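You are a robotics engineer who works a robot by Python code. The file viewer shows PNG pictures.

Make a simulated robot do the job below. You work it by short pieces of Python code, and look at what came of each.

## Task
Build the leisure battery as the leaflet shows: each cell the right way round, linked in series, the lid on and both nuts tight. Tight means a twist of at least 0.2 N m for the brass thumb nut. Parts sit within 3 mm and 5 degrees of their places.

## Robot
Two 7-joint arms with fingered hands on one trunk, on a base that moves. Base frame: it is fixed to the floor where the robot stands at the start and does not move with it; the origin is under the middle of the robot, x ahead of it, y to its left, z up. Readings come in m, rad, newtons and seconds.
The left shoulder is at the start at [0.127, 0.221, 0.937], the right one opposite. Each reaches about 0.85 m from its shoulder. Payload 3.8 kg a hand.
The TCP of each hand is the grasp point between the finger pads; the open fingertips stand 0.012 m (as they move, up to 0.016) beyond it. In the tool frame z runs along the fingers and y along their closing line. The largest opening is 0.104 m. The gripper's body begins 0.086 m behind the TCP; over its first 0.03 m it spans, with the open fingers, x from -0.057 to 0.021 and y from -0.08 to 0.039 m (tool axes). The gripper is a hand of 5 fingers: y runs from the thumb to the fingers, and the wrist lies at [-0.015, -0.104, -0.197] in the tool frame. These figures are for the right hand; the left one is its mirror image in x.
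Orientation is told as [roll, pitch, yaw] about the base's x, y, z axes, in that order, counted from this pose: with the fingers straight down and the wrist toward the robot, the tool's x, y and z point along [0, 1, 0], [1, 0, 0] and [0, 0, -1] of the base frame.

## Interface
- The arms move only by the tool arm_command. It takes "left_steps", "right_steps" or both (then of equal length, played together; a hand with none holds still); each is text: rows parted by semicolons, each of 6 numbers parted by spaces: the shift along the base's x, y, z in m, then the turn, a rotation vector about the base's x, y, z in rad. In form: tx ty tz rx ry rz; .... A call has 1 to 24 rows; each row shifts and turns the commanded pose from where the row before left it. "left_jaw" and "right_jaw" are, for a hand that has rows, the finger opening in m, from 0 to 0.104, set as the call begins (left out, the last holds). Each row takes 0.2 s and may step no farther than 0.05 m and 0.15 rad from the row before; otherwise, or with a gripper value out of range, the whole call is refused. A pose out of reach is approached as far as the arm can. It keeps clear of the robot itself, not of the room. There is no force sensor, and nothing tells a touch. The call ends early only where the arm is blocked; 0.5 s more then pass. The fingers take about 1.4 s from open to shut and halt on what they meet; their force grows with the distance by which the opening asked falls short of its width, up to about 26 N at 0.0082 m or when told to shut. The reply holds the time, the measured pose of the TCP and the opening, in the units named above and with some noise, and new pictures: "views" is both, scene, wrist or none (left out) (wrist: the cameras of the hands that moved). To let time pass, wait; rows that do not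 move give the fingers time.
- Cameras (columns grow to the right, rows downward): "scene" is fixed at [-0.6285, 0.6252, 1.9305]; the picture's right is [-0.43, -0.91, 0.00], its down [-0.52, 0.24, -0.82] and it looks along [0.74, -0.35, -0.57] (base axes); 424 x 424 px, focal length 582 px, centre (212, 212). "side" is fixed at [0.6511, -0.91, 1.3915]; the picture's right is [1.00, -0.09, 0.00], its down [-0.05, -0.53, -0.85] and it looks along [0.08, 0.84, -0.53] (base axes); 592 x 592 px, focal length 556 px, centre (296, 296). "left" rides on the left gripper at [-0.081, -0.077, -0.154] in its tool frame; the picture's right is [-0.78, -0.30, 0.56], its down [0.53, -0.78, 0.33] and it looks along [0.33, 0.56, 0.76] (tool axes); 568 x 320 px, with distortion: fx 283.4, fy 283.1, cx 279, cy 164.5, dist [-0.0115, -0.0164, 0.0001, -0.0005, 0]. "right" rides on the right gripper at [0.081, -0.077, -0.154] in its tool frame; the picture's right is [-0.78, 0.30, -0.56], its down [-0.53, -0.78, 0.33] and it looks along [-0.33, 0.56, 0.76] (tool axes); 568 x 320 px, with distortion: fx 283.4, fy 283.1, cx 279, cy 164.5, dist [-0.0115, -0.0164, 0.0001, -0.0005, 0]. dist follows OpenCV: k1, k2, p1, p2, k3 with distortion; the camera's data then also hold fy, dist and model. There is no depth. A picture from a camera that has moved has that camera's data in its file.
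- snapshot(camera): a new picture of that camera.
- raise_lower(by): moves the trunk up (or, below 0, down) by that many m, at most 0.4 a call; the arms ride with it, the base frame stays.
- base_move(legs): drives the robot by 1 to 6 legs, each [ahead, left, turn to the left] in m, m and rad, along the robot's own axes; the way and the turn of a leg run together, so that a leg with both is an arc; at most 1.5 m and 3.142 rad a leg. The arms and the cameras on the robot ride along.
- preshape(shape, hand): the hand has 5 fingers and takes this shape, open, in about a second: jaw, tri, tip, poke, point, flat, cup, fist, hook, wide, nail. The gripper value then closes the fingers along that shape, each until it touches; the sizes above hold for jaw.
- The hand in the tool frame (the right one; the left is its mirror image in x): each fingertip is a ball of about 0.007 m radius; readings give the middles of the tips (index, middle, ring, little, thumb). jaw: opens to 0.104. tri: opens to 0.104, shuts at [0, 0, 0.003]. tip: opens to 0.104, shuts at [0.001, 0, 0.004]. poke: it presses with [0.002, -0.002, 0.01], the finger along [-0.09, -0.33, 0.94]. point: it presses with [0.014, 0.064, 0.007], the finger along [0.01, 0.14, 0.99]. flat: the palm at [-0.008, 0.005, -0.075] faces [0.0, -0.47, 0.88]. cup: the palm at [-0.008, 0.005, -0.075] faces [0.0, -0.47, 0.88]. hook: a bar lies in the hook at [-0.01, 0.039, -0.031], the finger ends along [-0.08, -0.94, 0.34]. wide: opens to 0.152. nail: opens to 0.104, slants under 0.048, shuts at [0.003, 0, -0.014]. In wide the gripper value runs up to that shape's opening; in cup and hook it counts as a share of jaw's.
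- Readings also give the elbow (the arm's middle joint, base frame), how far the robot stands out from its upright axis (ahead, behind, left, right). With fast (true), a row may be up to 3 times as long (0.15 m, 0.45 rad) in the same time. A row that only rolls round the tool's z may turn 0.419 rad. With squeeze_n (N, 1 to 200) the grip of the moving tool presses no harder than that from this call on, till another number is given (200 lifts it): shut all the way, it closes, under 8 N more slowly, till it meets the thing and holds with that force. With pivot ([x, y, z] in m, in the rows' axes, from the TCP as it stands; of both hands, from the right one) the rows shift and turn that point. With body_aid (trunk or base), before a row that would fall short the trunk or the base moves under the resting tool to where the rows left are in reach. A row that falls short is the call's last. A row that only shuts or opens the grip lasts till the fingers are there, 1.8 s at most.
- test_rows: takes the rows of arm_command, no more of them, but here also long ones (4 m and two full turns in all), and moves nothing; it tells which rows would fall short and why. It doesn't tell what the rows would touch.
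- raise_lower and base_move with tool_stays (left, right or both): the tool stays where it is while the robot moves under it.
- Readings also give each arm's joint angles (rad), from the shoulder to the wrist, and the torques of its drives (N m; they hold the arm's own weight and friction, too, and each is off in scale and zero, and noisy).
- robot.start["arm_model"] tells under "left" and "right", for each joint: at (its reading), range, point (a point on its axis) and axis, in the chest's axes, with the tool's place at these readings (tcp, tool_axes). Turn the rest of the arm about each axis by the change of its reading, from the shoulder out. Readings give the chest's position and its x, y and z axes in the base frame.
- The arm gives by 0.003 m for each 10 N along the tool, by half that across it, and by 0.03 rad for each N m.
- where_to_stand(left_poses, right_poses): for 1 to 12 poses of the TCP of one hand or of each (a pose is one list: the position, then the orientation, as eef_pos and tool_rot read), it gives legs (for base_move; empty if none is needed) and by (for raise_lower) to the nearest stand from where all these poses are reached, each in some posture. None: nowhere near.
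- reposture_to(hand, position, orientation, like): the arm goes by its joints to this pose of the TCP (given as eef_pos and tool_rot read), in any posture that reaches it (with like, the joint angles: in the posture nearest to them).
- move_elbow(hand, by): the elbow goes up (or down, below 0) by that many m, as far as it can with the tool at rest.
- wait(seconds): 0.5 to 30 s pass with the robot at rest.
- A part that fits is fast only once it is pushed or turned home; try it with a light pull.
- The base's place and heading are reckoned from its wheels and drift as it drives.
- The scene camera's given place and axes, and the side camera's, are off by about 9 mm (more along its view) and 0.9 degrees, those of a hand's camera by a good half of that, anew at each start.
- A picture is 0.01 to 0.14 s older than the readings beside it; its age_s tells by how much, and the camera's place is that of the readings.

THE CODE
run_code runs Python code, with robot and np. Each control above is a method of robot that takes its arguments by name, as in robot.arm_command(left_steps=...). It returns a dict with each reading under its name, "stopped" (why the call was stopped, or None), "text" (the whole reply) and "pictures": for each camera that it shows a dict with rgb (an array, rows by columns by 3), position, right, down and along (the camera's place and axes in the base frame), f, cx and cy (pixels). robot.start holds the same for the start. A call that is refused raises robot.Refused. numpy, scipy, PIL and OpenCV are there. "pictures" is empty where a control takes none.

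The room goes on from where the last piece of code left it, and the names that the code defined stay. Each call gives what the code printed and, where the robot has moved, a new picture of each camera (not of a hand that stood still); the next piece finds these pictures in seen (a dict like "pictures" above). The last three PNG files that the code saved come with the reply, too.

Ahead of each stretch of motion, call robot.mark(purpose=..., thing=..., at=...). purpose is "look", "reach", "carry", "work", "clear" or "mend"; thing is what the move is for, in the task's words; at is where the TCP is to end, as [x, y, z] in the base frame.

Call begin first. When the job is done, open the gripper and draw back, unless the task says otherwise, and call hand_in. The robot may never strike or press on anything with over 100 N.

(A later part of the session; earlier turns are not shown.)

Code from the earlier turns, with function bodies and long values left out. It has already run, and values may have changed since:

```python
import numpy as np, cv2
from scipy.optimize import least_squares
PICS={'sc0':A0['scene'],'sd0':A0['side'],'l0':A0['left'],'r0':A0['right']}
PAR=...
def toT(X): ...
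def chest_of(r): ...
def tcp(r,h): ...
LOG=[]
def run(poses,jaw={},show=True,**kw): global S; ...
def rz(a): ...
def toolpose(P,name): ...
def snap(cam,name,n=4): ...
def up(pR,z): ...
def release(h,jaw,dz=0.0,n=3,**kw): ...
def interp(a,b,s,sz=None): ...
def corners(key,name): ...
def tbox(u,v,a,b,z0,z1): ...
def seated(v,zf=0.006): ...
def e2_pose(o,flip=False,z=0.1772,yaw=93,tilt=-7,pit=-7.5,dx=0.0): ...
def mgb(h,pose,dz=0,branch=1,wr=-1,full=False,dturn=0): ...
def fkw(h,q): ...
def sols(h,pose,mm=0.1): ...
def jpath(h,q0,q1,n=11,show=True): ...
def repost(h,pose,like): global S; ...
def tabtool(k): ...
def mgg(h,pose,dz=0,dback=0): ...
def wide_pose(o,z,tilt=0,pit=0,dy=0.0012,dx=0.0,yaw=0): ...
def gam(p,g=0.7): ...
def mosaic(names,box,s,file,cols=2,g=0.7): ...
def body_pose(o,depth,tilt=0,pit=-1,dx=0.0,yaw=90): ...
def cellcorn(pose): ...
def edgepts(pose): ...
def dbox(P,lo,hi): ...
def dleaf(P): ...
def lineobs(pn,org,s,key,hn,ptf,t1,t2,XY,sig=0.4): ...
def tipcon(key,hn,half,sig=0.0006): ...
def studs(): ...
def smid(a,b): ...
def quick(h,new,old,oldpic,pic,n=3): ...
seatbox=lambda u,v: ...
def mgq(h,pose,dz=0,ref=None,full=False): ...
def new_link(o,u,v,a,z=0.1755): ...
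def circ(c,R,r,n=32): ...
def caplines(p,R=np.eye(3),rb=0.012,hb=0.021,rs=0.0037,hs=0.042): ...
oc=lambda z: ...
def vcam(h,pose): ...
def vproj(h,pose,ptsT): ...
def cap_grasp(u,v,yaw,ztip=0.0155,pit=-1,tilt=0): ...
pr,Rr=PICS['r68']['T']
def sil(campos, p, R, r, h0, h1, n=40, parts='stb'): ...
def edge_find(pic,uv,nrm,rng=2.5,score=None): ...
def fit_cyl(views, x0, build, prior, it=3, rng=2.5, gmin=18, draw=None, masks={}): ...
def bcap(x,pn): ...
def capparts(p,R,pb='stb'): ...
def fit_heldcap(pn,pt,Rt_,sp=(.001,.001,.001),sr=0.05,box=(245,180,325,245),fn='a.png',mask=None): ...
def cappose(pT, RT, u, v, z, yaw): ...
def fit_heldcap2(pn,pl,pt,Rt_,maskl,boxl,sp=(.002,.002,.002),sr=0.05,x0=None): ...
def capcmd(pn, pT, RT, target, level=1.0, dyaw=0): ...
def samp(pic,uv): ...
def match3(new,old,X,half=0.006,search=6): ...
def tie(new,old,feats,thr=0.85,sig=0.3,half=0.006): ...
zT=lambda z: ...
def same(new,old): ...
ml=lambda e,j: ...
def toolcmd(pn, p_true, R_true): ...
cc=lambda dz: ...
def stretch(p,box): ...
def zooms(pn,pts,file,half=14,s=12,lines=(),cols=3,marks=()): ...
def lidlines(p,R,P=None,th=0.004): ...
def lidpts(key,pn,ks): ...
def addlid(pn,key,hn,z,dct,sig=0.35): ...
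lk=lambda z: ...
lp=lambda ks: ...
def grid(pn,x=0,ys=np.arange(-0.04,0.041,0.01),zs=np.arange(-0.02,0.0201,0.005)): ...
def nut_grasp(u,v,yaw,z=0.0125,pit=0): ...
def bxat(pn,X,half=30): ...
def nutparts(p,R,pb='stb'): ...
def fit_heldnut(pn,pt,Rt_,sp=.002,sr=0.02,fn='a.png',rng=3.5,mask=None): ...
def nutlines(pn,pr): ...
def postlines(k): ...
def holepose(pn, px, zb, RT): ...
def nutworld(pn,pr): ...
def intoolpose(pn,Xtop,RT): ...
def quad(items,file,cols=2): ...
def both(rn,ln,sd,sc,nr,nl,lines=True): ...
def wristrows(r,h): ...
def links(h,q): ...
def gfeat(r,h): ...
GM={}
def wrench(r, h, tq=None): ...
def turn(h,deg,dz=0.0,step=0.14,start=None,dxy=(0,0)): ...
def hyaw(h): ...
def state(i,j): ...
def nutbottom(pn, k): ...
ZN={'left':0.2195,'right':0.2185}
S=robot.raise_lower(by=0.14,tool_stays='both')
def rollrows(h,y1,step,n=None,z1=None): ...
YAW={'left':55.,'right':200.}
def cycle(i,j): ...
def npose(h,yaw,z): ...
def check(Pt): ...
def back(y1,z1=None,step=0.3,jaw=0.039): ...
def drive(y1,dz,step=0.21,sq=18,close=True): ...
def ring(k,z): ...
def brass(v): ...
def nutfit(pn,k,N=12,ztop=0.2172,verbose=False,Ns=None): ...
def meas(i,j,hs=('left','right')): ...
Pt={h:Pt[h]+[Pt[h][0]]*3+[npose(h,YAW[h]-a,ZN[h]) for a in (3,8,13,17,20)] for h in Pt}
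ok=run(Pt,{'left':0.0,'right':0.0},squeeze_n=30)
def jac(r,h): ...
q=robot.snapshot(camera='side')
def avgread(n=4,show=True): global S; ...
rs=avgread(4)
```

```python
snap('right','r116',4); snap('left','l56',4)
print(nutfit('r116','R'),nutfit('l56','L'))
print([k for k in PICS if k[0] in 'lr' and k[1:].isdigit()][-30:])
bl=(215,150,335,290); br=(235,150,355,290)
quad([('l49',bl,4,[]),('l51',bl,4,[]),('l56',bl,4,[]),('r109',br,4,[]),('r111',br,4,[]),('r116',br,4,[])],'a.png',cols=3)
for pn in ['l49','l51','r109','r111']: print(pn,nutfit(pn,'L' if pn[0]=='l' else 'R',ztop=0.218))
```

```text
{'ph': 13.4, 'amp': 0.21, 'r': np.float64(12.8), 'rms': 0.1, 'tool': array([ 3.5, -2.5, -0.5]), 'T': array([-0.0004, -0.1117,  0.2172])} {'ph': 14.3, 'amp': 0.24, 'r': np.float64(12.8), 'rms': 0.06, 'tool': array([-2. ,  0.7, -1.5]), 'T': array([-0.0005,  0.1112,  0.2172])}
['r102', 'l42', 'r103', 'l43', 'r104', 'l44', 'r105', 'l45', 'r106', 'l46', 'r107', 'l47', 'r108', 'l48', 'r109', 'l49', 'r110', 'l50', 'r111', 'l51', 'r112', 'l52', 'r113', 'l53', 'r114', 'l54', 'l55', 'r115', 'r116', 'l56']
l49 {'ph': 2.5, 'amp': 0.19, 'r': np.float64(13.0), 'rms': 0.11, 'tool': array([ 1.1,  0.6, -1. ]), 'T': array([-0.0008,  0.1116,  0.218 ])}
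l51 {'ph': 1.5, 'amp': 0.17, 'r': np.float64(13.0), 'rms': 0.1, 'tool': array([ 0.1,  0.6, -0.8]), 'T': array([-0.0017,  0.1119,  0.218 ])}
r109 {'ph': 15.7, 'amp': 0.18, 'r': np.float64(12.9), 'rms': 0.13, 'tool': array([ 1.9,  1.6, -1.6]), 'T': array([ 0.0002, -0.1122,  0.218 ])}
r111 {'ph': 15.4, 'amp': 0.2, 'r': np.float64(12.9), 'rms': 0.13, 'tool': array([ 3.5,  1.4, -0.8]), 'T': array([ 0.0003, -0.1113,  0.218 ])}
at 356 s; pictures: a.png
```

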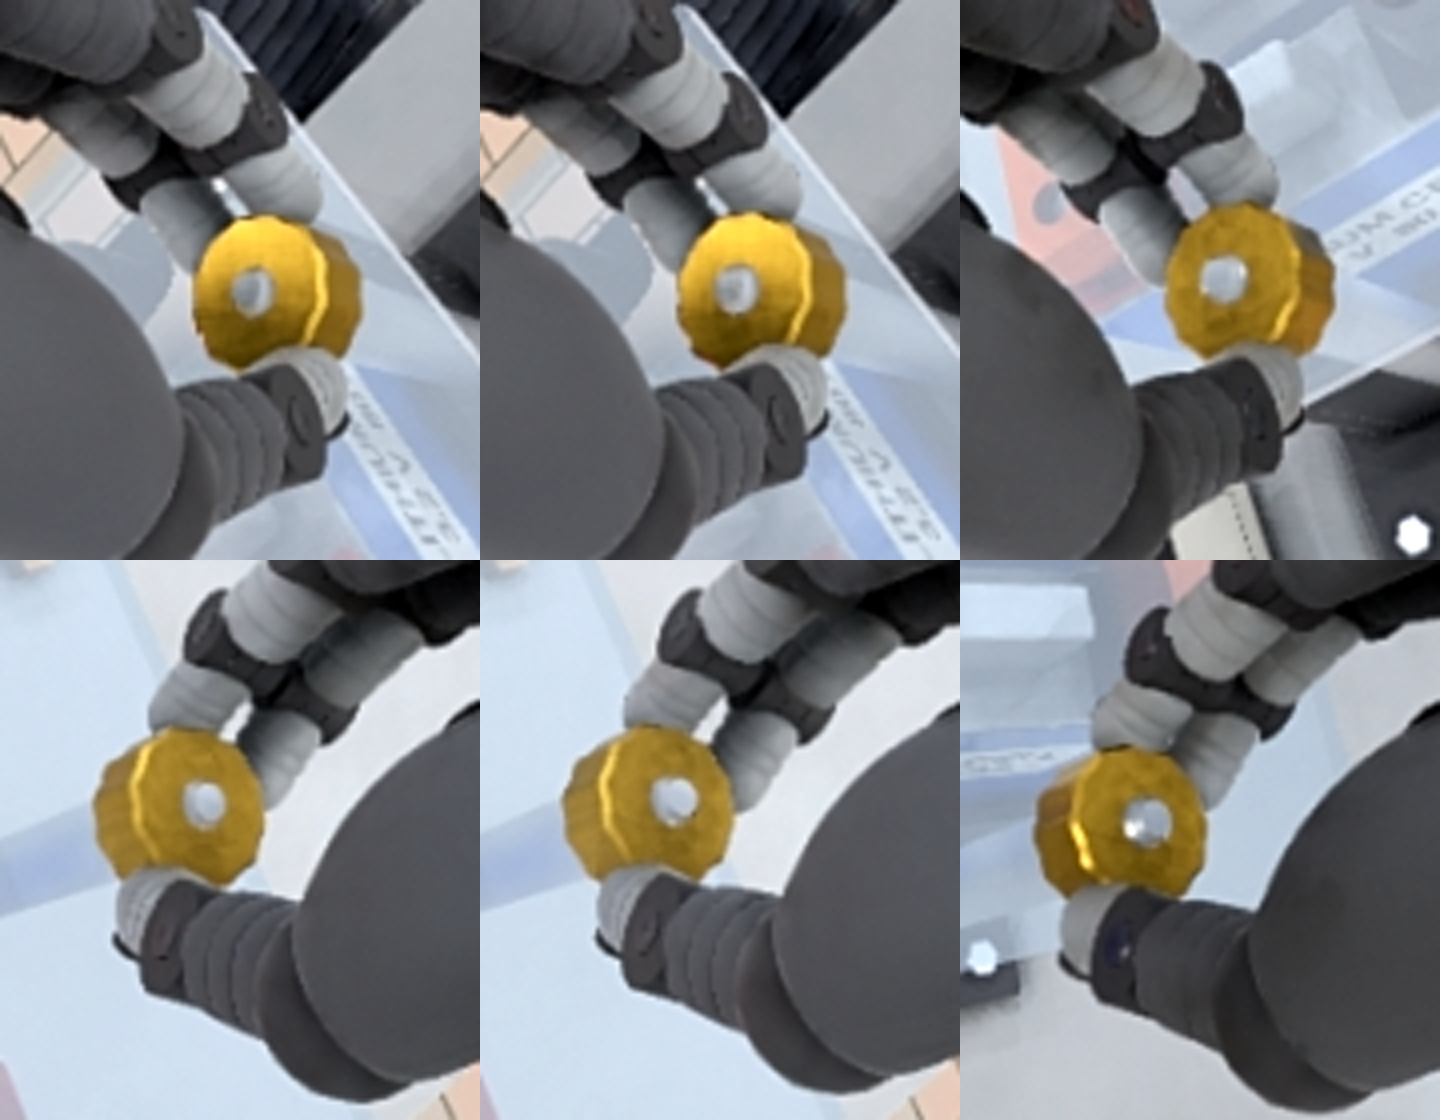

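```python
def wtool(r,h,tq=None):
    w=wrench(r,h,tq)[0]; R=rz(-PAR['T_a'])@tcp(r,h)[1]; return np.round(np.r_[R.T@w[:3],R.T@w[3:]],2)
for h in ('left','right'):
    print(h)
    for r in LOG[-26:]+rs:
        if r[h+'_width']<0.025:
            e,J=jac(r,h); w=wrench(r,h)[0]
            print(r['time'],'w %.4f'%r[h+'_width'],wtool(r,h),'e7 %.2f'%e[6],'res',np.round(e-J@w,2),[r[h+'_fingertips'][n][:2] for n in(0,1,4)])
    print(np.round(GM[h][21:28],3))
for pn in ['r103','r105','r107','r109','r111','l43','l45','l47','l49','l51']:
    try: print(pn,nutfit(pn,'L' if pn[0]=='l' else 'R',ztop=0.219))
    except Exception as ex: print(pn,ex)
```

```text
[ 0.17  0.02 -0.51  0.03 -0.01 -0.01] e7 0.01 res [-0.09  0.42  0.14 -0.06  0.    0.   -0.  ] [[-0.0095, 0.0152], [0.0101, 0.0176], [0.0004, -0.017]]
265.1 w 0.0194 [ 0.18 -2.8   0.6  -0.    0.02 -0.04] e7 -0.03 res [-0.11 -0.53  0.04 -0.19 -0.   -0.   -0.  ] [[-0.0095, 0.0152], [0.0101, 0.0176], [0.0004, -0.017]]
266.3 w 0.0184 [ 0.14  0.05 -0.19  0.01 -0.   -0.  ] e7 -0.00 res [-0.11  0.16  0.11 -0.1   0.01 -0.   -0.  ] [[-0.0089, 0.0155], [0.0101, 0.0176], [0.0004, -0.017]]
267.4 w 0.0188 [ 0.43 -1.49  6.93  0.01 -0.02 -0.05] e7 -0.05 res [-1.6   0.55  0.62  0.13 -0.01 -0.   -0.01] [[-0.0089, 0.0155], [0.0101, 0.0176], [0.0001, -0.016]]
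269.9 w 0.0191 [-0.48 -4.08  0.72  0.01  0.02  0.03] e7 -0.07 res [-0.34 -0.26  0.2   0.01 -0.   -0.    0.  ] [[-0.008, 0.014], [0.0091, 0.0181], [0.0001, -0.016]]
274.4 w 0.0180 [ 3.83 -3.44  4.83  0.05 -0.05 -0.04] e7 -0.15 res [ 0.72 -0.03 -0.21  0.71 -0.01  0.    0.01] [[-0.0089, 0.0132], [0.0088, 0.018], [0.0013, -0.0155]]
289.2 w 0.0190 [ 3.6  -0.08 -0.61  0.01 -0.05  0.05] e7 -0.12 res [ 0.36 -0.7  -0.39  0.07 -0.    0.    0.01] [[-0.009, 0.0172], [0.0086, 0.0163], [0.0008, -0.017]]
299.8 w 0.0170 [ 0.93 -2.27 -1.76  0.   -0.06  0.03] e7 -0.02 res [-0.16 -1.08 -0.04 -0.25 -0.01 -0.01  0.01] [[-0.0089, 0.0143], [0.009, 0.0163], [-0.0012, -0.0166]]
312.4 w 0.0178 [-1.26 -5.06 -4.29  0.02 -0.05  0.03] e7 0.03 res [ 0.62 -0.32 -0.51  0.32  0.   -0.    0.  ] [[-0.0093, 0.0154], [0.0094, 0.0143], [-0.0004, -0.0188]]
324.6 w 0.0180 [ 0.86 -2.49 -3.54 -0.   -0.05  0.04] e7 -0.03 res [ 0.04 -0.94 -0.19 -0.26 -0.   -0.   -0.  ] [[-0.0094, 0.0148], [0.0092, 0.0153], [0.0013, -0.0175]]
335.5 w 0.0174 [ 2.19 -0.7  -3.31 -0.01  0.    0.06] e7 -0.11 res [ 0.58 -0.52 -0.65 -0.34  0.01  0.   -0.01] [[-0.0097, 0.0164], [0.0089, 0.0158], [0.0003, -0.018]]
344.9 w 0.0149 [-11.83  -3.26  -2.37   0.05  -0.02   0.12] e7 0.32 res [-0.78 -0.93  0.7  -0.45  0.   -0.02  0.  ] [[-0.01, 0.0152], [0.0083, 0.0085], [0.0113, -0.0121]]
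347.9 w 0.0107 [-12.37  -6.95  -2.33   0.    -0.01   0.23] e7 0.20 res [ 0.61  0.04 -0.5   0.22  0.    0.01  0.  ] [[-0.0087, 0.0175], [0.0089, 0.0047], [0.0051, -0.0101]]
354.2 w 0.0185 [-0.71  3.19  1.34  0.03  0.02  0.08] e7 -0.02 res [ 0.96 -0.24 -0.46  0.3  -0.01 -0.    0.  ] [[-0.0091, 0.0168], [0.0099, 0.0137], [-0.0041, -0.0175]]
354.7 w 0.0181 [-0.28  3.36  1.46  0.01  0.02  0.11] e7 -0.06 res [ 0.02  0.16 -0.03  0.26 -0.   -0.    0.  ] [[-0.0091, 0.0168], [0.0099, 0.0137], [0.0016, -0.0159]]
355.2 w 0.0182 [-0.43  2.93  1.37  0.03  0.    0.13] e7 -0.06 res [ 0.68 -0.43 -0.28  0.07 -0.01  0.    0.  ] [[-0.0091, 0.0168], [0.0099, 0.0137], [0.0016, -0.0159]]
355.7 w 0.0182 [-0.46  2.95  1.38  0.04  0.    0.2 ] e7 -0.11 res [ 0.73 -0.64 -0.25  0.03 -0.01 -0.    0.01] [[-0.0091, 0.0168], [0.0099, 0.0137], [0.0016, -0.0159]]
356.2 w 0.0182 [-0.83  2.74  0.93  0.06  0.01  0.12] e7 -0.04 res [ 0.62 -0.68 -0.13  0.23 -0.02 -0.01  0.01] [[-0.0091, 0.0168], [0.0099, 0.0137], [0.0016, -0.0159]]
[ 0.07  -0.016 -0.021 -0.07  -0.017  0.016 -0.004]
right
258.2 w 0.0197 [-0.03 -0.51 -0.53 -0.02  0.02 -0.01] e7 -0.00 res [ 0.3  -0.05 -0.23 -0.3   0.    0.   -0.  ] [[0.009, 0.0143], [-0.0107, 0.0167], [-0.0006, -0.0179]]
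261.2 w 0.0191 [ 0.05 -0.35 -1.52 -0.   -0.02  0.07] e7 0.06 res [-0.43  0.24  0.22 -0.11  0.   -0.    0.  ] [[0.0093, 0.0129], [-0.0107, 0.0167], [-0.0006, -0.0179]]
262.6 w 0.0192 [ 0.12 -0.23 -0.49  0.01 -0.02  0.03] e7 0.02 res [-0.7   0.48  0.43  0.03 -0.   -0.01 -0.  ] [[0.0093, 0.0129], [-0.01, 0.0163], [-0.0013, -0.0179]]
263.6 w 0.0192 [ 0.    0.03 -0.13 -0.01 -0.01 -0.  ] e7 -0.00 res [-0.31  0.11  0.14 -0.1  -0.   -0.    0.  ] [[0.0093, 0.0129], [-0.01, 0.0163], [-0.0013, -0.0179]]
265.1 w 0.0192 [ 2.21 -3.26  1.12 -0.    0.01 -0.05] e7 -0.00 res [-0.49 -0.08  0.26 -0.06  0.    0.    0.  ] [[0.0093, 0.0129], [-0.01, 0.0163], [-0.0001, -0.0182]]
266.3 w 0.0189 [ 1.04 -1.02 -0.5   0.01  0.01 -0.04] e7 0.01 res [-0.25 -0.06  0.17  0.06 -0.   -0.    0.  ] [[0.0093, 0.0129], [-0.01, 0.0163], [-0.0001, -0.0182]]
267.4 w 0.0186 [ 1.21 -2.45 11.    0.03  0.01  0.  ] e7 -0.08 res [-0.25  0.55  0.31  0.4  -0.    0.   -0.  ] [[0.007, 0.0129], [-0.0102, 0.0171], [0.001, -0.0182]]
269.9 w 0.0189 [-0.84 -1.81  8.33  0.01 -0.01  0.04] e7 -0.10 res [ 0.04  0.34  0.09  0.28 -0.01 -0.    0.  ] [[0.0076, 0.0124], [-0.0102, 0.0171], [-0.0008, -0.0179]]
274.4 w 0.0184 [-3.62  0.7  10.42 -0.01 -0.1   0.16] e7 -0.14 res [-0.79 -0.    0.31  0.97 -0.04 -0.01  0.  ] [[0.0085, 0.013], [-0.0098, 0.0187], [0.0003, -0.0173]]
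289.2 w 0.0189 [-7.88 -0.38 -0.21  0.02 -0.07  0.2 ] e7 -0.16 res [ 0.13 -0.81  0.27 -0.6   0.01 -0.   -0.  ] [[0.0092, 0.0141], [-0.0092, 0.0161], [0.0009, -0.0175]]
299.8 w 0.0190 [ 5.63 -2.06  1.43 -0.03  0.04 -0.02] e7 0.18 res [-0.67  0.08 -0.06  0.38 -0.02 -0.01  0.01] [[0.0087, 0.0159], [-0.0097, 0.0155], [-0.002, -0.0168]]
312.4 w 0.0191 [ 4.5  -3.73  2.36  0.05 -0.03  0.02] e7 0.09 res [ 0.23  0.43  0.39 -0.34  0.02  0.01 -0.  ] [[0.0097, 0.0173], [-0.008, 0.0164], [0.0011, -0.0173]]
324.6 w 0.0199 [ 8.13 -1.9  -0.37  0.03 -0.02 -0.04] e7 0.23 res [-0.12  0.23  0.31 -0.18  0.01  0.01  0.  ] [[0.008, 0.0165], [-0.0093, 0.0143], [-0.0003, -0.017]]
335.5 w 0.0175 [11.8  -0.8   4.13 -0.01  0.04 -0.03] e7 0.38 res [-0.94  0.64  0.21  0.42 -0.02  0.    0.  ] [[0.0082, 0.0168], [-0.0094, 0.0132], [0.001, -0.017]]
344.9 w 0.0176 [ 5.97  5.66  0.12 -0.13  0.12 -0.03] e7 0.28 res [-0.87  0.63 -0.15 -1.48  0.1   0.01 -0.05] [[0.0076, 0.0165], [-0.0086, 0.012], [-0.0006, -0.0179]]
347.9 w 0.0032 [  4.77 -16.31   0.78   0.16  -0.1    0.24] e7 0.08 res [ 0.57  1.02  1.18 -1.02  0.05  0.02 -0.02] [[0.0088, 0.0096], [-0.0078, 0.0078], [-0.0093, 0.0047]]
354.2 w 0.0139 [10.16 -4.51  1.89 -0.04  0.16 -0.19] e7 0.19 res [-0.04  0.36 -0.01 -1.43  0.11  0.02 -0.05] [[0.0103, 0.0126], [-0.0071, 0.0128], [0.0007, -0.0203]]
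354.7 w 0.0131 [ 9.06 -3.92  1.54 -0.05  0.14 -0.1 ] e7 0.23 res [-0.35  0.72  0.04 -1.19  0.1   0.02 -0.04] [[0.0111, 0.013], [-0.0052, 0.0113], [0.0014, -0.0202]]
355.2 w 0.0131 [10.03 -4.59  0.64 -0.06  0.2  -0.23] e7 0.18 res [-0.13  0.57  0.   -1.83  0.14  0.02 -0.06] [[0.0111, 0.013], [-0.0056, 0.0124], [0.0014, -0.0202]]
355.7 w 0.0132 [10.03 -3.58  2.03 -0.05  0.18 -0.24] e7 0.17 res [ 0.15  0.48 -0.13 -1.65  0.13  0.03 -0.05] [[0.0093, 0.0131], [-0.0056, 0.0124], [0.0014, -0.0202]]
356.2 w 0.0132 [ 9.32 -3.74  1.62 -0.05  0.16 -0.2 ] e7 0.17 res [-0.26  0.6   0.04 -1.42  0.11  0.02 -0.04] [[0.0093, 0.0131], [-0.0056, 0.0124], [0.0014, -0.0202]]
[ 0.07  -0.07   0.07  -0.07   0.027 -0.026 -0.001]
r103 {'ph': 15.3, 'amp': 0.24, 'r': np.float64(13.2), 'rms': 0.08, 'tool': array([-2.2,  1.6, -1.7]), 'T': array([-0.0003, -0.1135,  0.219 ])}
r105 {'ph': 7.6, 'amp': 0.19, 'r': np.float64(13.1), 'rms': 0.11, 'tool': array([-0.9,  2.5, -1.7]), 'T': array([ 0.0009, -0.1136,  0.219 ])}
r107 {'ph': 27.8, 'amp': 0.23, 'r': np.float64(12.9), 'rms': 0.1, 'tool': array([ 1.5,  2.5, -2.2]), 'T': array([-0.0001, -0.1128,  0.219 ])}
r109 {'ph': 15.7, 'amp': 0.18, 'r': np.float64(12.8), 'rms': 0.13, 'tool': array([ 2.4,  1. , -2.6]), 'T': array([ 0.0003, -0.1115,  0.219 ])}
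r111 {'ph': 15.4, 'amp': 0.2, 'r': np.float64(12.8), 'rms': 0.13, 'tool': array([ 4. ,  0.9, -1.8]), 'T': array([ 0.0003, -0.1105,  0.219 ])}
l43 {'ph': 2.8, 'amp': 0.2, 'r': np.float64(13.2), 'rms': 0.09, 'tool': array([ 1.1,  2.6, -1.3]), 'T': array([-0.0026,  0.111 ,  0.219 ])}
l45 {'ph': 11.2, 'amp': 0.2, 'r': np.float64(13.0), 'rms': 0.11, 'tool': array([ 0.9,  1.9, -1.8]), 'T': array([-0.0025,  0.1116,  0.219 ])}
l47 {'ph': 6.5, 'amp': 0.21, 'r': np.float64(13.0), 'rms': 0.11, 'tool': array([-0.4,  0. , -2.6]), 'T': array([-0.0017,  0.1118,  0.219 ])}
l49 {'ph': 2.5, 'amp': 0.19, 'r': np.float64(12.9), 'rms': 0.11, 'tool': array([ 0.6,  0.2, -2. ]), 'T': array([-0.0002,  0.112 ,  0.219 ])}
l51 {'ph': 1.5, 'amp': 0.17, 'r': np.float64(12.9), 'rms': 0.1, 'tool': array([-0.4,  0.2, -1.8]), 'T': array([-0.0011,  0.1122,  0.219 ])}
at 356 s; pictures: none, as the robot has not moved
```

```python
OFF={'left':np.zeros(3),'right':np.zeros(3)}
def twist(da,sh=None,step=5.0,sq=None):
    # da: {hand: degrees clockwise}; sh: {hand: shift in tool x,y (m)}
    n=max(2,int(np.ceil(max(abs(a) for a in da.values())/step))); Pt={}
    for h,a in da.items():
        y1=YAW[h]-a; s=np.zeros(3) if not sh or h not in sh else npose(h,y1,ZN[h])[1]@np.r_[sh[h],0]
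        Pt[h]=[]
        for t in np.arange(1,n+1)/n:
            p,R=npose(h,YAW[h]-a*t,ZN[h]); Pt[h].append((p+OFF[h]+s*t,R))
        OFF[h]=OFF[h]+s; YAW[h]=y1
    robot.mark(purpose='work',thing='brass thumb nut%s: tighten clockwise'%('s' if len(da)>1 else ''),at=list(map(float,Pt[h][-1][0])))
    ok=run(Pt,{},**({'squeeze_n':sq} if sq else {})); assert ok
IDX={'left':56,'right':116}
def meas(hs=('left','right'),n=2):
    global S
    rs=[S]
    for _ in range(n): S=robot.wait(seconds=0.5); rs.append(S)
    it=[]
    for h in hs:
        IDX[h]+=1; pn=h[0]+str(IDX[h]); snap(h,pn,4); nf=nutfit(pn,h[0].upper())
        tq=np.mean([r[h+'_joint torques'] for r in rs],0); w=wtool(S,h,tq); c=nf['tool']/1000
        tw=w[5]-(c[0]*w[1]-c[1]*w[0])
        print(h,pn,'yaw %.1f'%hyaw(h),'phase',nf['ph'],'amp',nf['amp'],'nut in tool',nf['tool'],'w_tool',w,'cw twist on nut %.3f'%tw,'each',[float(wtool(r,h)[5]) for r in rs],'width',S[h+'_width'])
        print('   tips',[S[h+'_fingertips'][k][:2] for k in(0,1,4)],'e',np.round(np.mean([jac(r,h)[0] for r in rs],0),2))
        it.append((pn,(215,150,335,290) if h=='left' else (235,150,355,290),5,[]))
    quad(it,'b.png',cols=len(it))
twist({'left':15})
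meas(('left',))
```

```text
left t 357.3 err mm [ 3.9  3.1 -1.6] rot [-0.005 -0.001  0.015] w 0.0183 q [1.269, 0.515, -1.599, 1.412, 1.965, -1.08, -1.271] elb [0.2636, 0.3481, 1.2723] tq [20.28, -0.69, 4.46, 3.38, 1.19, -1.21, -0.04]
left l57 yaw -104.1 phase 13.0 amp 0.16 nut in tool [-3.3  1.2 -0.7] w_tool [-6.16  0.42 -1.01  0.08 -0.01  0.25] cw twist on nut 0.244 each [0.29, 0.25, 0.2] width 0.0182
   tips [[-0.0081, 0.0183], [0.0088, 0.0133], [-0.0035, -0.0166]] e [-1.17 -1.29 -1.48  1.91  0.49 -1.43  0.05]
at 358 s; pictures: scene, left, side, b.png
```

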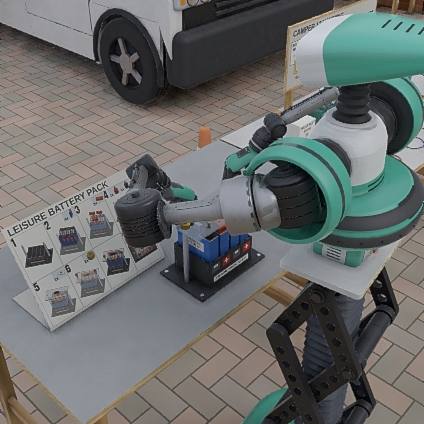

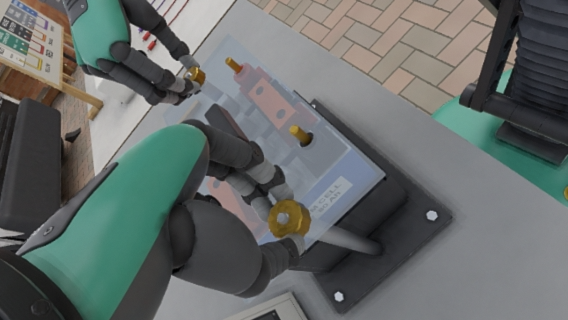

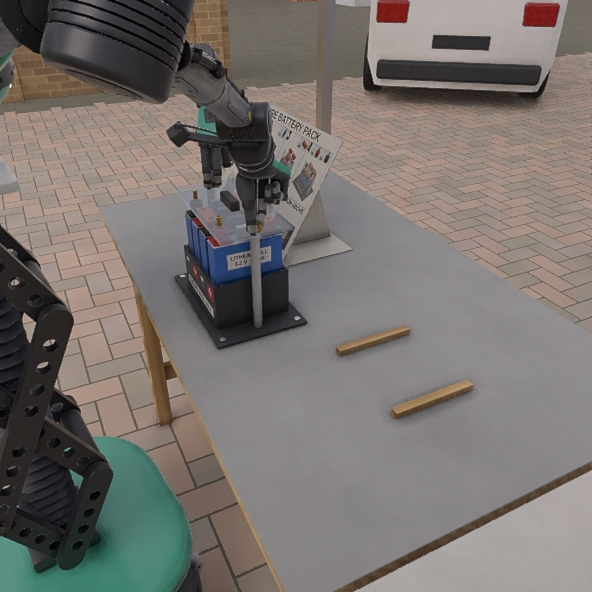

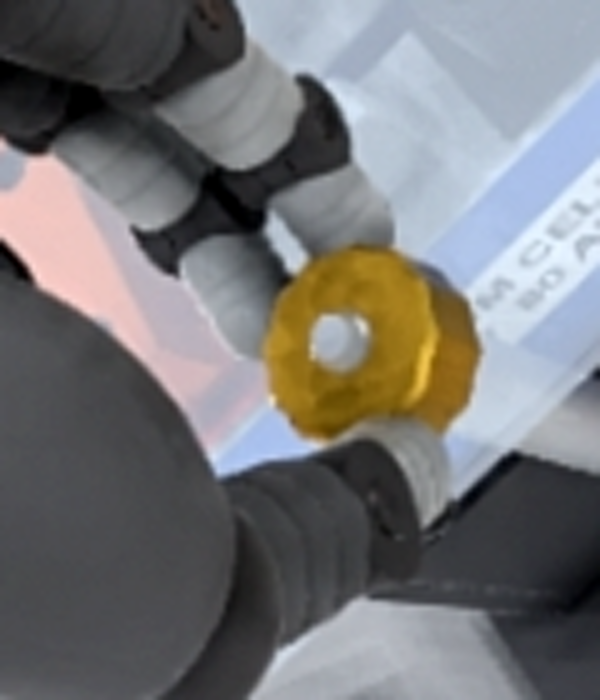

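```python
twist({'left':12},{'left':(-0.002,0)},step=4)
meas(('left',))
```

```text
left t 359.4 err mm [ 5.7 -6.1  2. ] rot [-0.01  -0.007  0.01 ] w 0.0061 q [1.286, 0.438, -1.606, 1.319, 2.023, -1.213, -1.477] elb [0.2831, 0.339, 1.2745] tq [21.2, 7.82, 1.84, -0.85, -1.28, -2.73, 0.07]
left l58 yaw -116.5 phase 15.6 amp 0.26 nut in tool [-3.9 -7.6  2.6] w_tool [-11.66 -13.47   1.     0.06  -0.02   0.16] cw twist on nut 0.196 each [0.14, 0.15, 0.18] width 0.0
   tips [[-0.0089, 0.0091], [0.0075, 0.0073], [0.011, 0.0048]] e [-1.19  7.92 -4.16 -3.09 -2.36 -3.05  0.13]
at 360 s; pictures: scene, left, side, b.png
```

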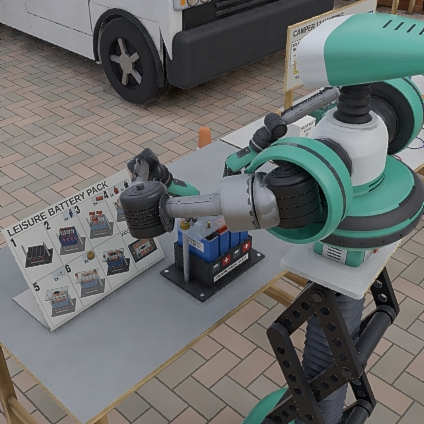

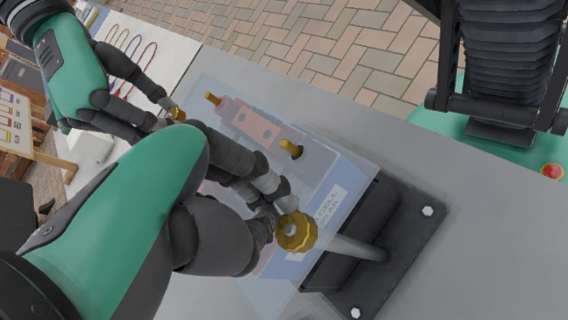

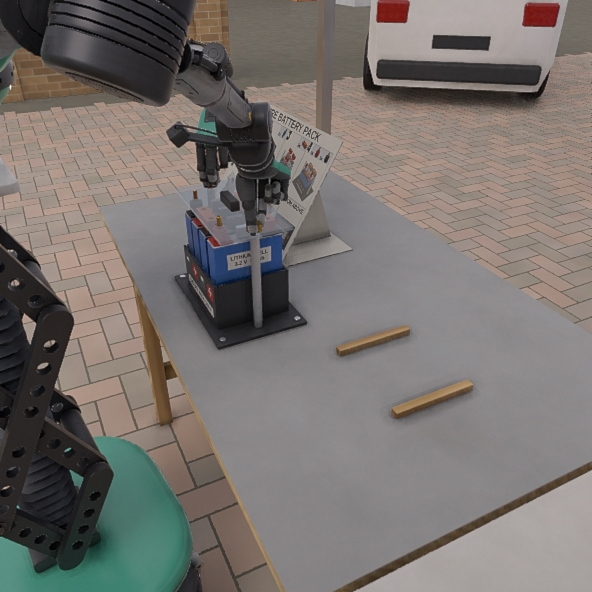

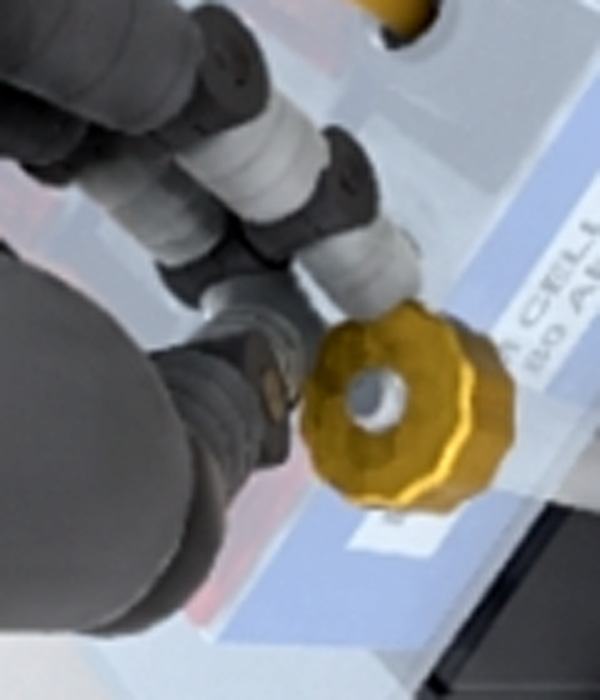

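```python
import linecache,re
ks=sorted([k for k in linecache.cache if k.startswith('code')],key=lambda s:int(s[4:]))
print(len(ks),ks[:3],ks[-3:])
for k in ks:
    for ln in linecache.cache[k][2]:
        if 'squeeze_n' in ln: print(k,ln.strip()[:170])
for r in LOG:
    if r['time']<215:
        o=[]
        for h in ('left','right'):
            try:
                if r[h+'_width']<0.06:
                    w=wrench(r,h)[0]
                    if abs(w[2])>3: o.append('%s %s w%.4f z%.3f F%s'%(h[0],r[h+'_shape'],r[h+'_width'],r[h+'_eef_pos'][2],w[:3]))
            except Exception as ex: pass
        if o: print(r['time'],*o)
```

```text
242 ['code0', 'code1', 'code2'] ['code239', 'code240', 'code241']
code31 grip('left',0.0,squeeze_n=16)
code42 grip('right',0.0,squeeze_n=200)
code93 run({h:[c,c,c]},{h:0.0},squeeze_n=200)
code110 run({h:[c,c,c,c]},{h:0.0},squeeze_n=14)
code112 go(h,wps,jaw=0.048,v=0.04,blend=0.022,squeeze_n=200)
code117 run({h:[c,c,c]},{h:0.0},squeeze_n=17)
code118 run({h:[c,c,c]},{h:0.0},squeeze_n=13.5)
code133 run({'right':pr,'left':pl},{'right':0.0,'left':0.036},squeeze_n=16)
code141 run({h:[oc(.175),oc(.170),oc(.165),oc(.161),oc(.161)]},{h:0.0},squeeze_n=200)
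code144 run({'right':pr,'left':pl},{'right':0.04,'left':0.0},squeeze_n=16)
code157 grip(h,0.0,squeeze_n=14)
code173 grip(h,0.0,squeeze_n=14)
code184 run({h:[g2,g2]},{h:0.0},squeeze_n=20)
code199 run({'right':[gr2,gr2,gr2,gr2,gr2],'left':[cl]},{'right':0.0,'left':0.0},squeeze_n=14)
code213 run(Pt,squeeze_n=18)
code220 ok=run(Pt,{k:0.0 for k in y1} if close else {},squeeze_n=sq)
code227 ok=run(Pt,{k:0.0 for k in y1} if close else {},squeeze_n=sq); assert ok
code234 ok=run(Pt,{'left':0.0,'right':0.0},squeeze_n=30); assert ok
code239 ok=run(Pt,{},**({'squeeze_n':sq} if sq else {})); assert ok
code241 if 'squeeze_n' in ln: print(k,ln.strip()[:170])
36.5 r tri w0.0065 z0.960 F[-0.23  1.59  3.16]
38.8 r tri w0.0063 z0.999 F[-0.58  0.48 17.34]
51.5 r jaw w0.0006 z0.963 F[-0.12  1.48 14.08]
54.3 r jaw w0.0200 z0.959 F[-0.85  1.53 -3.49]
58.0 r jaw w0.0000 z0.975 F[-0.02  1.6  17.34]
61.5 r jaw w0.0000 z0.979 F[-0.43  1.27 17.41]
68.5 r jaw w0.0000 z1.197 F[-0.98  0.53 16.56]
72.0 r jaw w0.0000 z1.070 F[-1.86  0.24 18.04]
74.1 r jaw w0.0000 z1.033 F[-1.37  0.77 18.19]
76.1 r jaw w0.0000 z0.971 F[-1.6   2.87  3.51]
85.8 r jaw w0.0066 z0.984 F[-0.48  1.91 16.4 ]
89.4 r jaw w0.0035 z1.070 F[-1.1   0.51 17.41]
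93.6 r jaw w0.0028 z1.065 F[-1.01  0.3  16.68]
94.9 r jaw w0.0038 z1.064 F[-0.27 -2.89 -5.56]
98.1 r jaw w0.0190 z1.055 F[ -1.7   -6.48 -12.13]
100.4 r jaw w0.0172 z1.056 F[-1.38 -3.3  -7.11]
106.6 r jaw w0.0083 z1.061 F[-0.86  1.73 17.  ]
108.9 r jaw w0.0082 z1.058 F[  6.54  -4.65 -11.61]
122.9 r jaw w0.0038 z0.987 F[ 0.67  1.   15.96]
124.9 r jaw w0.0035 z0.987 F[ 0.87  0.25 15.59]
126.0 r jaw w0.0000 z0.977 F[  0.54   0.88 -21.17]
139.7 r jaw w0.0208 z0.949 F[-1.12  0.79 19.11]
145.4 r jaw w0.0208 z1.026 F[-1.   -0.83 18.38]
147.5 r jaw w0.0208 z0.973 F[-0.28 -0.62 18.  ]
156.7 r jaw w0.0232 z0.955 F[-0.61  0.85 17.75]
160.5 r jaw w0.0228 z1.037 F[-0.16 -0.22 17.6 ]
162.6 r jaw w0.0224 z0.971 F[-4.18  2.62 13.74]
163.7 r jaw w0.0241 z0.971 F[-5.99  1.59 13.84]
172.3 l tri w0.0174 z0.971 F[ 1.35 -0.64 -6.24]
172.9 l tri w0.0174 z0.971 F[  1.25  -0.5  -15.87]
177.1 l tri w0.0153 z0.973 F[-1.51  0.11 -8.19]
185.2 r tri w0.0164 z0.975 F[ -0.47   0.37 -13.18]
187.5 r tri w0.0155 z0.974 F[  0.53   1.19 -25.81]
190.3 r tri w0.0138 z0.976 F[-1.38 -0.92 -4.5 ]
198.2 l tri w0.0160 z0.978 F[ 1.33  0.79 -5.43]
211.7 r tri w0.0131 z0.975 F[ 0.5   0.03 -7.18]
at 360 s; pictures: none, as the robot has not moved
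```

```python
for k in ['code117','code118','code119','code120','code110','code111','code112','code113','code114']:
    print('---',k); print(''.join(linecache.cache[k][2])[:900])
for r in LOG:
    if 139<r['time']<168: print(r['time'],r['right_shape'],r['right_width'],r['right_eef_pos'],wrench(r,'right')[0])
```

```text
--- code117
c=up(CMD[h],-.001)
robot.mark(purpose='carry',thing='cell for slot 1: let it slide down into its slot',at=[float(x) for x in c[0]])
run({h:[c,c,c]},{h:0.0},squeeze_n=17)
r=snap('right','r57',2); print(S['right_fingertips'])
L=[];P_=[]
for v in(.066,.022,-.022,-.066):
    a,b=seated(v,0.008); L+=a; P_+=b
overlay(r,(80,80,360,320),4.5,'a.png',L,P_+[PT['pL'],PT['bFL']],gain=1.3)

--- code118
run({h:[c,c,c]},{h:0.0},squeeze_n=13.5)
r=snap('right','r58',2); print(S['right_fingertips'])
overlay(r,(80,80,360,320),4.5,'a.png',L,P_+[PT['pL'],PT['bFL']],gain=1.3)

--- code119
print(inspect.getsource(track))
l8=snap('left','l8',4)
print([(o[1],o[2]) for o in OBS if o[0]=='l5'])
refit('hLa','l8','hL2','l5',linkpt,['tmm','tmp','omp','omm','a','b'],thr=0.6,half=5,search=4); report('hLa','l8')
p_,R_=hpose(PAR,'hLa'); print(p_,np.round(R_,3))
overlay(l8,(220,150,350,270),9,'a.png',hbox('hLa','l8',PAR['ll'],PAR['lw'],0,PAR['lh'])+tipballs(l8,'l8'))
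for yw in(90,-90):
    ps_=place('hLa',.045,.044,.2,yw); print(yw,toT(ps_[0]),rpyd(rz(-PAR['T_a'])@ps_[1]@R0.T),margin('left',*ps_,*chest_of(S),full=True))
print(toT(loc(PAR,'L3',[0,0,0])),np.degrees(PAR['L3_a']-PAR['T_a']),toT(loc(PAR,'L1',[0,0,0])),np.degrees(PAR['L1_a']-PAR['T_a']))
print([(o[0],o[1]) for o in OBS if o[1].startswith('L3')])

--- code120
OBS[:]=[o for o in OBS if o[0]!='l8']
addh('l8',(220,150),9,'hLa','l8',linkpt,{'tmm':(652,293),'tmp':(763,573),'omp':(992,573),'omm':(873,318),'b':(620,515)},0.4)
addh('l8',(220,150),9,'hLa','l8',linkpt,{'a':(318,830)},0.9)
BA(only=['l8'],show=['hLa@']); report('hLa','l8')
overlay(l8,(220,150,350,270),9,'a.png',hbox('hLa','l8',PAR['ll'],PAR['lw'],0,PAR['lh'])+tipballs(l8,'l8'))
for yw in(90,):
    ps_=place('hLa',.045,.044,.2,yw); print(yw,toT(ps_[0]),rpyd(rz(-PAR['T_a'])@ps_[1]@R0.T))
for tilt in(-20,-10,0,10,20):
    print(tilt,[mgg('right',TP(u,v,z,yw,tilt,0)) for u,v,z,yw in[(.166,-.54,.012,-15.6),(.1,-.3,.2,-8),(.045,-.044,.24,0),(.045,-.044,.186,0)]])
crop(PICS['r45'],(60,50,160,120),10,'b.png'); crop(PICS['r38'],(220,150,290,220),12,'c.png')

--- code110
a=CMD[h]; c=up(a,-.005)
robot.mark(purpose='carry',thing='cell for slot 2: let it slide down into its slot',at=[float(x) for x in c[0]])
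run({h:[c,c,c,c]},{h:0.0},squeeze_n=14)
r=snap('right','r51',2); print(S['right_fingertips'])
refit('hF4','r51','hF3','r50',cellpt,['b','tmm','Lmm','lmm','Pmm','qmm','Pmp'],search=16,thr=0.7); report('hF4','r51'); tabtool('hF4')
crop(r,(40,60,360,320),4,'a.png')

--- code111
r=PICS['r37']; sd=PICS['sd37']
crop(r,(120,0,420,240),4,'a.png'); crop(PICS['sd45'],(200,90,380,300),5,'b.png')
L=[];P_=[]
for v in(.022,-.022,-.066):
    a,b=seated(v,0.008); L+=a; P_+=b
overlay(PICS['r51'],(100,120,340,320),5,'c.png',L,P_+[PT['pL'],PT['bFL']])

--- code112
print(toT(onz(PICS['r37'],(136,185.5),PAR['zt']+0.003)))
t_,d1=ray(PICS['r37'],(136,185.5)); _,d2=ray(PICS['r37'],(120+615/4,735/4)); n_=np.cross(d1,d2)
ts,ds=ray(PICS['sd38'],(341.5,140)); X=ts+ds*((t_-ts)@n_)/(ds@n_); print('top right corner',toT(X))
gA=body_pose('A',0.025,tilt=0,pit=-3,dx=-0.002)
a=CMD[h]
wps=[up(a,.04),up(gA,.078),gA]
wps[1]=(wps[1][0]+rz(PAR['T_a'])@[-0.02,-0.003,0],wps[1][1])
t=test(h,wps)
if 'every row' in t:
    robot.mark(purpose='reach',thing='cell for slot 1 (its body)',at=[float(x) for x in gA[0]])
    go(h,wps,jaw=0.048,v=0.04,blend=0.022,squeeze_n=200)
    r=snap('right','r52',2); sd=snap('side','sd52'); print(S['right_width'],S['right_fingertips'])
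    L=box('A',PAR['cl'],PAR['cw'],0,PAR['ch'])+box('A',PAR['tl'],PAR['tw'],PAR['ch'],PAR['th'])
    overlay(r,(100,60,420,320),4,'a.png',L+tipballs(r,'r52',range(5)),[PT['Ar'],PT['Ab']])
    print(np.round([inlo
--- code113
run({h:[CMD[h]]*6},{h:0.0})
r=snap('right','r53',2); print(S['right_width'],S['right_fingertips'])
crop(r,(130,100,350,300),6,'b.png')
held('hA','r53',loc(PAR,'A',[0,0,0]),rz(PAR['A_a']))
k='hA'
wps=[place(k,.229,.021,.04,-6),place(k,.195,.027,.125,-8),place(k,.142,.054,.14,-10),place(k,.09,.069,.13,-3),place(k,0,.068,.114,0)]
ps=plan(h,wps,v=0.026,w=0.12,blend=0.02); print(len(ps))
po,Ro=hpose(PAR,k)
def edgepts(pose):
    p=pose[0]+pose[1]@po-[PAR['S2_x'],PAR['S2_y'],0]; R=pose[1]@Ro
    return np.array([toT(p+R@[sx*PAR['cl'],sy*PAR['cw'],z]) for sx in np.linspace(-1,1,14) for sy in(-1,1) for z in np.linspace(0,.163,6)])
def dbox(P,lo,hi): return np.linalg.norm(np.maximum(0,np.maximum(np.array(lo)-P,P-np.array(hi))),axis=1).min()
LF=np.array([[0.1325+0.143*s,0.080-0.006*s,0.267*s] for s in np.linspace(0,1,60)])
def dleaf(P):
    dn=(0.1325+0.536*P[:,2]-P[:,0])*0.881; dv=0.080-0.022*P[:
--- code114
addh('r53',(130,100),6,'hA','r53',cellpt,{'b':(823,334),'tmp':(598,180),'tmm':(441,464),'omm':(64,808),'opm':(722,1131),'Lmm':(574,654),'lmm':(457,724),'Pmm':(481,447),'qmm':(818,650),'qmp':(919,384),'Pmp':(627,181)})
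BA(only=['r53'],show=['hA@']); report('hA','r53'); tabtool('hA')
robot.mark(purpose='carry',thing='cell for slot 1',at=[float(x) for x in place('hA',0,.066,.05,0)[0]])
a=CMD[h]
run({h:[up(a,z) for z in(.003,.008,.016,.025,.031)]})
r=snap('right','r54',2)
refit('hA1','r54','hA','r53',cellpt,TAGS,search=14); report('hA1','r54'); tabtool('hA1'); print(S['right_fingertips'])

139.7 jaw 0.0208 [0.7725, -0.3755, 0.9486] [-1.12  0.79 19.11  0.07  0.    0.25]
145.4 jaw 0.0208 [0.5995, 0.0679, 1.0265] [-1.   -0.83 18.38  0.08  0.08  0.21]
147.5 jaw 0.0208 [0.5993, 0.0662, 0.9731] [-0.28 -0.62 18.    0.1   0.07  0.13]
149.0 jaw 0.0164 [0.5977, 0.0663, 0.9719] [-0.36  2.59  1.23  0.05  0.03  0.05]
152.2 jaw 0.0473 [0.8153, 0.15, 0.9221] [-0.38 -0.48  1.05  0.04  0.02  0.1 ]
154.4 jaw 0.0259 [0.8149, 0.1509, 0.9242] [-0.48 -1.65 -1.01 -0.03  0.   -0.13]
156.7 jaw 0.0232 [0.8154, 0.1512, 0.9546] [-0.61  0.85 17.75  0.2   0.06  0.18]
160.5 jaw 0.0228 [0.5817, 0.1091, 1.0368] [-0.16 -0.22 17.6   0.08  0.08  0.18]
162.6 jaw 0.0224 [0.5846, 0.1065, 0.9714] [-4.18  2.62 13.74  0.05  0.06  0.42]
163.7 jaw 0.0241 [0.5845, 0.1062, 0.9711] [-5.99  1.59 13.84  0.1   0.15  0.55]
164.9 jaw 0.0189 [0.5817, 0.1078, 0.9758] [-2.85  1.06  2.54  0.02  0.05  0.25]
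at 360 s; pictures: none, as the robot has not moved
```

```python
CELLT=[38.8,58.0,61.5,68.5,72.0,74.1,85.8,89.4,93.6,106.6,139.7,145.4,147.5,156.7,160.5]
def Jof(r,h):
    cp,cR=chest_of(r); Rs,axs,ps,p=links(h,np.array(r[h+'_joint angles'])); W=rz(-PAR['T_a'])@cR
    return np.c_[np.cross(axs,p-ps)@W.T,axs@W.T]
GM0={h:GM[h].copy() for h in GM}; GM2={}
for h in('left','right'):
    D=[]
    for r in LOG:
        t=r['time']
        if t>342 and r[h+'_width']<0.03: continue
        w=wrench(r,h)[0]; J=Jof(r,h)
        if h=='right' and t in CELLT: kind='cell'; pr=[.05,.05,.05,.3,.3,.003]
        elif t>262 and r[h+'_width']<0.025: kind='nut'; pr=[15,15,15,.06,.06,.04]
        elif np.linalg.norm(w[:3])<2.8 and r[h+'_width']>0.03: kind='free'; pr=[.01,.01,.01,.001,.001,.001]
        elif np.linalg.norm(w[:3])<2.8: kind='light'; pr=[.5,.5,1,.03,.03,.02]
        else: continue
        D.append((kind,gfeat(r,h),J,np.array(pr),np.array(r[h+'_joint torques']),t))
    sg=np.array([.45,.45,.3,.25,.08,.08,.035])
    for it in range(2):
        Ls=[np.linalg.inv(np.linalg.cholesky(np.diag(sg**2)+(d_[2]*d_[3]**2)@d_[2].T)) for d_ in D]
        def res(x,raw=False):
            o=[]
            for (kind,A,J,pr,Y,t),L in zip(D,Ls):
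                e=(Y-x[28:35])/(1+x[21:28])-A@x[:21]-(J[:,2]*x[35] if kind=='cell' else 0)
                o.append(e if raw else L@e*(1+x[21:28].mean()))
            return np.array(o) if raw else np.r_[np.concatenate(o),x[:21]/3,x[21:28]/0.08,x[21:28].mean()/0.002,x[28:35]/sg/3,(x[35]-17.5)/3]
        s=least_squares(res,np.r_[GM0[h],17.5],loss='soft_l1',f_scale=1.5); E=res(s.x,True)
        fr=np.array([d_[0]=='free' for d_ in D]); sg=1.48*np.median(abs(E[fr]),0)
    C=np.linalg.inv(s.jac.T@s.jac); GM2[h]=s.x[:35]
    print(h,{k:sum(d_[0]==k for d_ in D) for k in('free','light','cell','nut')},'sg',np.round(sg,3)); print(' scale',np.round(s.x[21:28],3),'+-',np.round(np.sqrt(np.diag(C))[21:28],3),'off',np.round(s.x[28:35],2),'W',s.x[35])
    for d_,e in zip(D,E):
        if d_[0]=='cell': print('  ',d_[5],np.round(e,2),'J7',np.round(d_[2][6],3))
```

```text
left {'free': 41, 'light': 69, 'cell': 0, 'nut': 12} sg [0.225 0.276 0.23  0.204 0.057 0.057 0.029]
 scale [ 0.375  0.034 -0.191 -0.09  -0.115  0.018 -0.031] +- [0.043 0.038 0.046 0.029 0.043 0.046 0.067] off [ 0.35  0.92  0.07  0.2  -0.06  0.03 -0.08] W 17.5
right {'free': 36, 'light': 38, 'cell': 15, 'nut': 12} sg [0.362 0.443 0.146 0.233 0.077 0.075 0.04 ]
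 scale [ 0.037 -0.213  0.182 -0.177  0.276 -0.032 -0.074] +- [0.02  0.018 0.021 0.019 0.031 0.024 0.063] off [-0.52 -0.29  0.73 -0.57  0.09  0.07 -0.04] W 16.267594034287004
   38.8 [-0.18  0.3   0.08  0.14  0.01  0.05 -0.03] J7 [-0.036  0.012  0.003  0.135  0.602 -0.787]
   58.0 [ 0.44  0.33  0.13 -0.09  0.09  0.02  0.05] J7 [-0.028 -0.026  0.005 -0.531  0.426 -0.732]
   61.5 [-0.74 -0.28  0.04  0.21 -0.02  0.09  0.  ] J7 [-0.037  0.008  0.005  0.048  0.69  -0.723]
   68.5 [-0.16 -0.34 -0.03  0.15 -0.05 -0.04 -0.05] J7 [-0.036  0.012  0.005  0.119  0.683 -0.72 ]
   72.0 [ 0.24  0.15  0.03 -0.09  0.11 -0.09  0.02] J7 [-0.037  0.01   0.006  0.079  0.689 -0.721]
   74.1 [ 0.32 -0.07  0.24  0.13  0.07  0.05  0.  ] J7 [-0.037  0.009  0.006  0.061  0.691 -0.72 ]
   85.8 [-0.35 -0.16 -0.24 -0.17  0.07  0.03  0.01] J7 [-0.036  0.012  0.004  0.105  0.602 -0.792]
   89.4 [ 0.12 -0.11  0.03 -0.03  0.01  0.02  0.01] J7 [-0.037  0.008  0.004  0.043  0.616 -0.786]
   93.6 [-0.37 -0.55 -0.19  0.08 -0.04 -0.08 -0.1 ] J7 [-0.037  0.008  0.004  0.067  0.625 -0.778]
   106.6 [0.24 0.39 0.05 0.41 0.01 0.16 0.02] J7 [-0.037  0.01   0.007  0.034  0.65  -0.759]
   139.7 [ 0.1   0.53  0.29 -0.3   0.05  0.09 -0.12] J7 [ 0.006  0.037  0.009  0.608  0.098 -0.788]
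   145.4 [-0.34  0.36  0.18 -0.03  0.15  0.03 -0.08] J7 [-0.036  0.011  0.009 -0.028  0.602 -0.798]
   147.5 [-0.28  0.93  0.04 -0.03 -0.02  0.11 -0.04] J7 [-0.036  0.009  0.009 -0.056  0.591 -0.804]
   156.7 [ 0.23 -0.25  0.22 -0.02  0.13  0.02 -0.04] J7 [-0.034  0.015  0.01   0.062  0.638 -0.768]
   160.5 [-0.02  0.5  -0.14 -0.14  0.01  0.18 -0.07] J7 [-0.036  0.009  0.01  -0.048  0.622 -0.781]
at 360 s; pictures: none, as the robot has not moved
```

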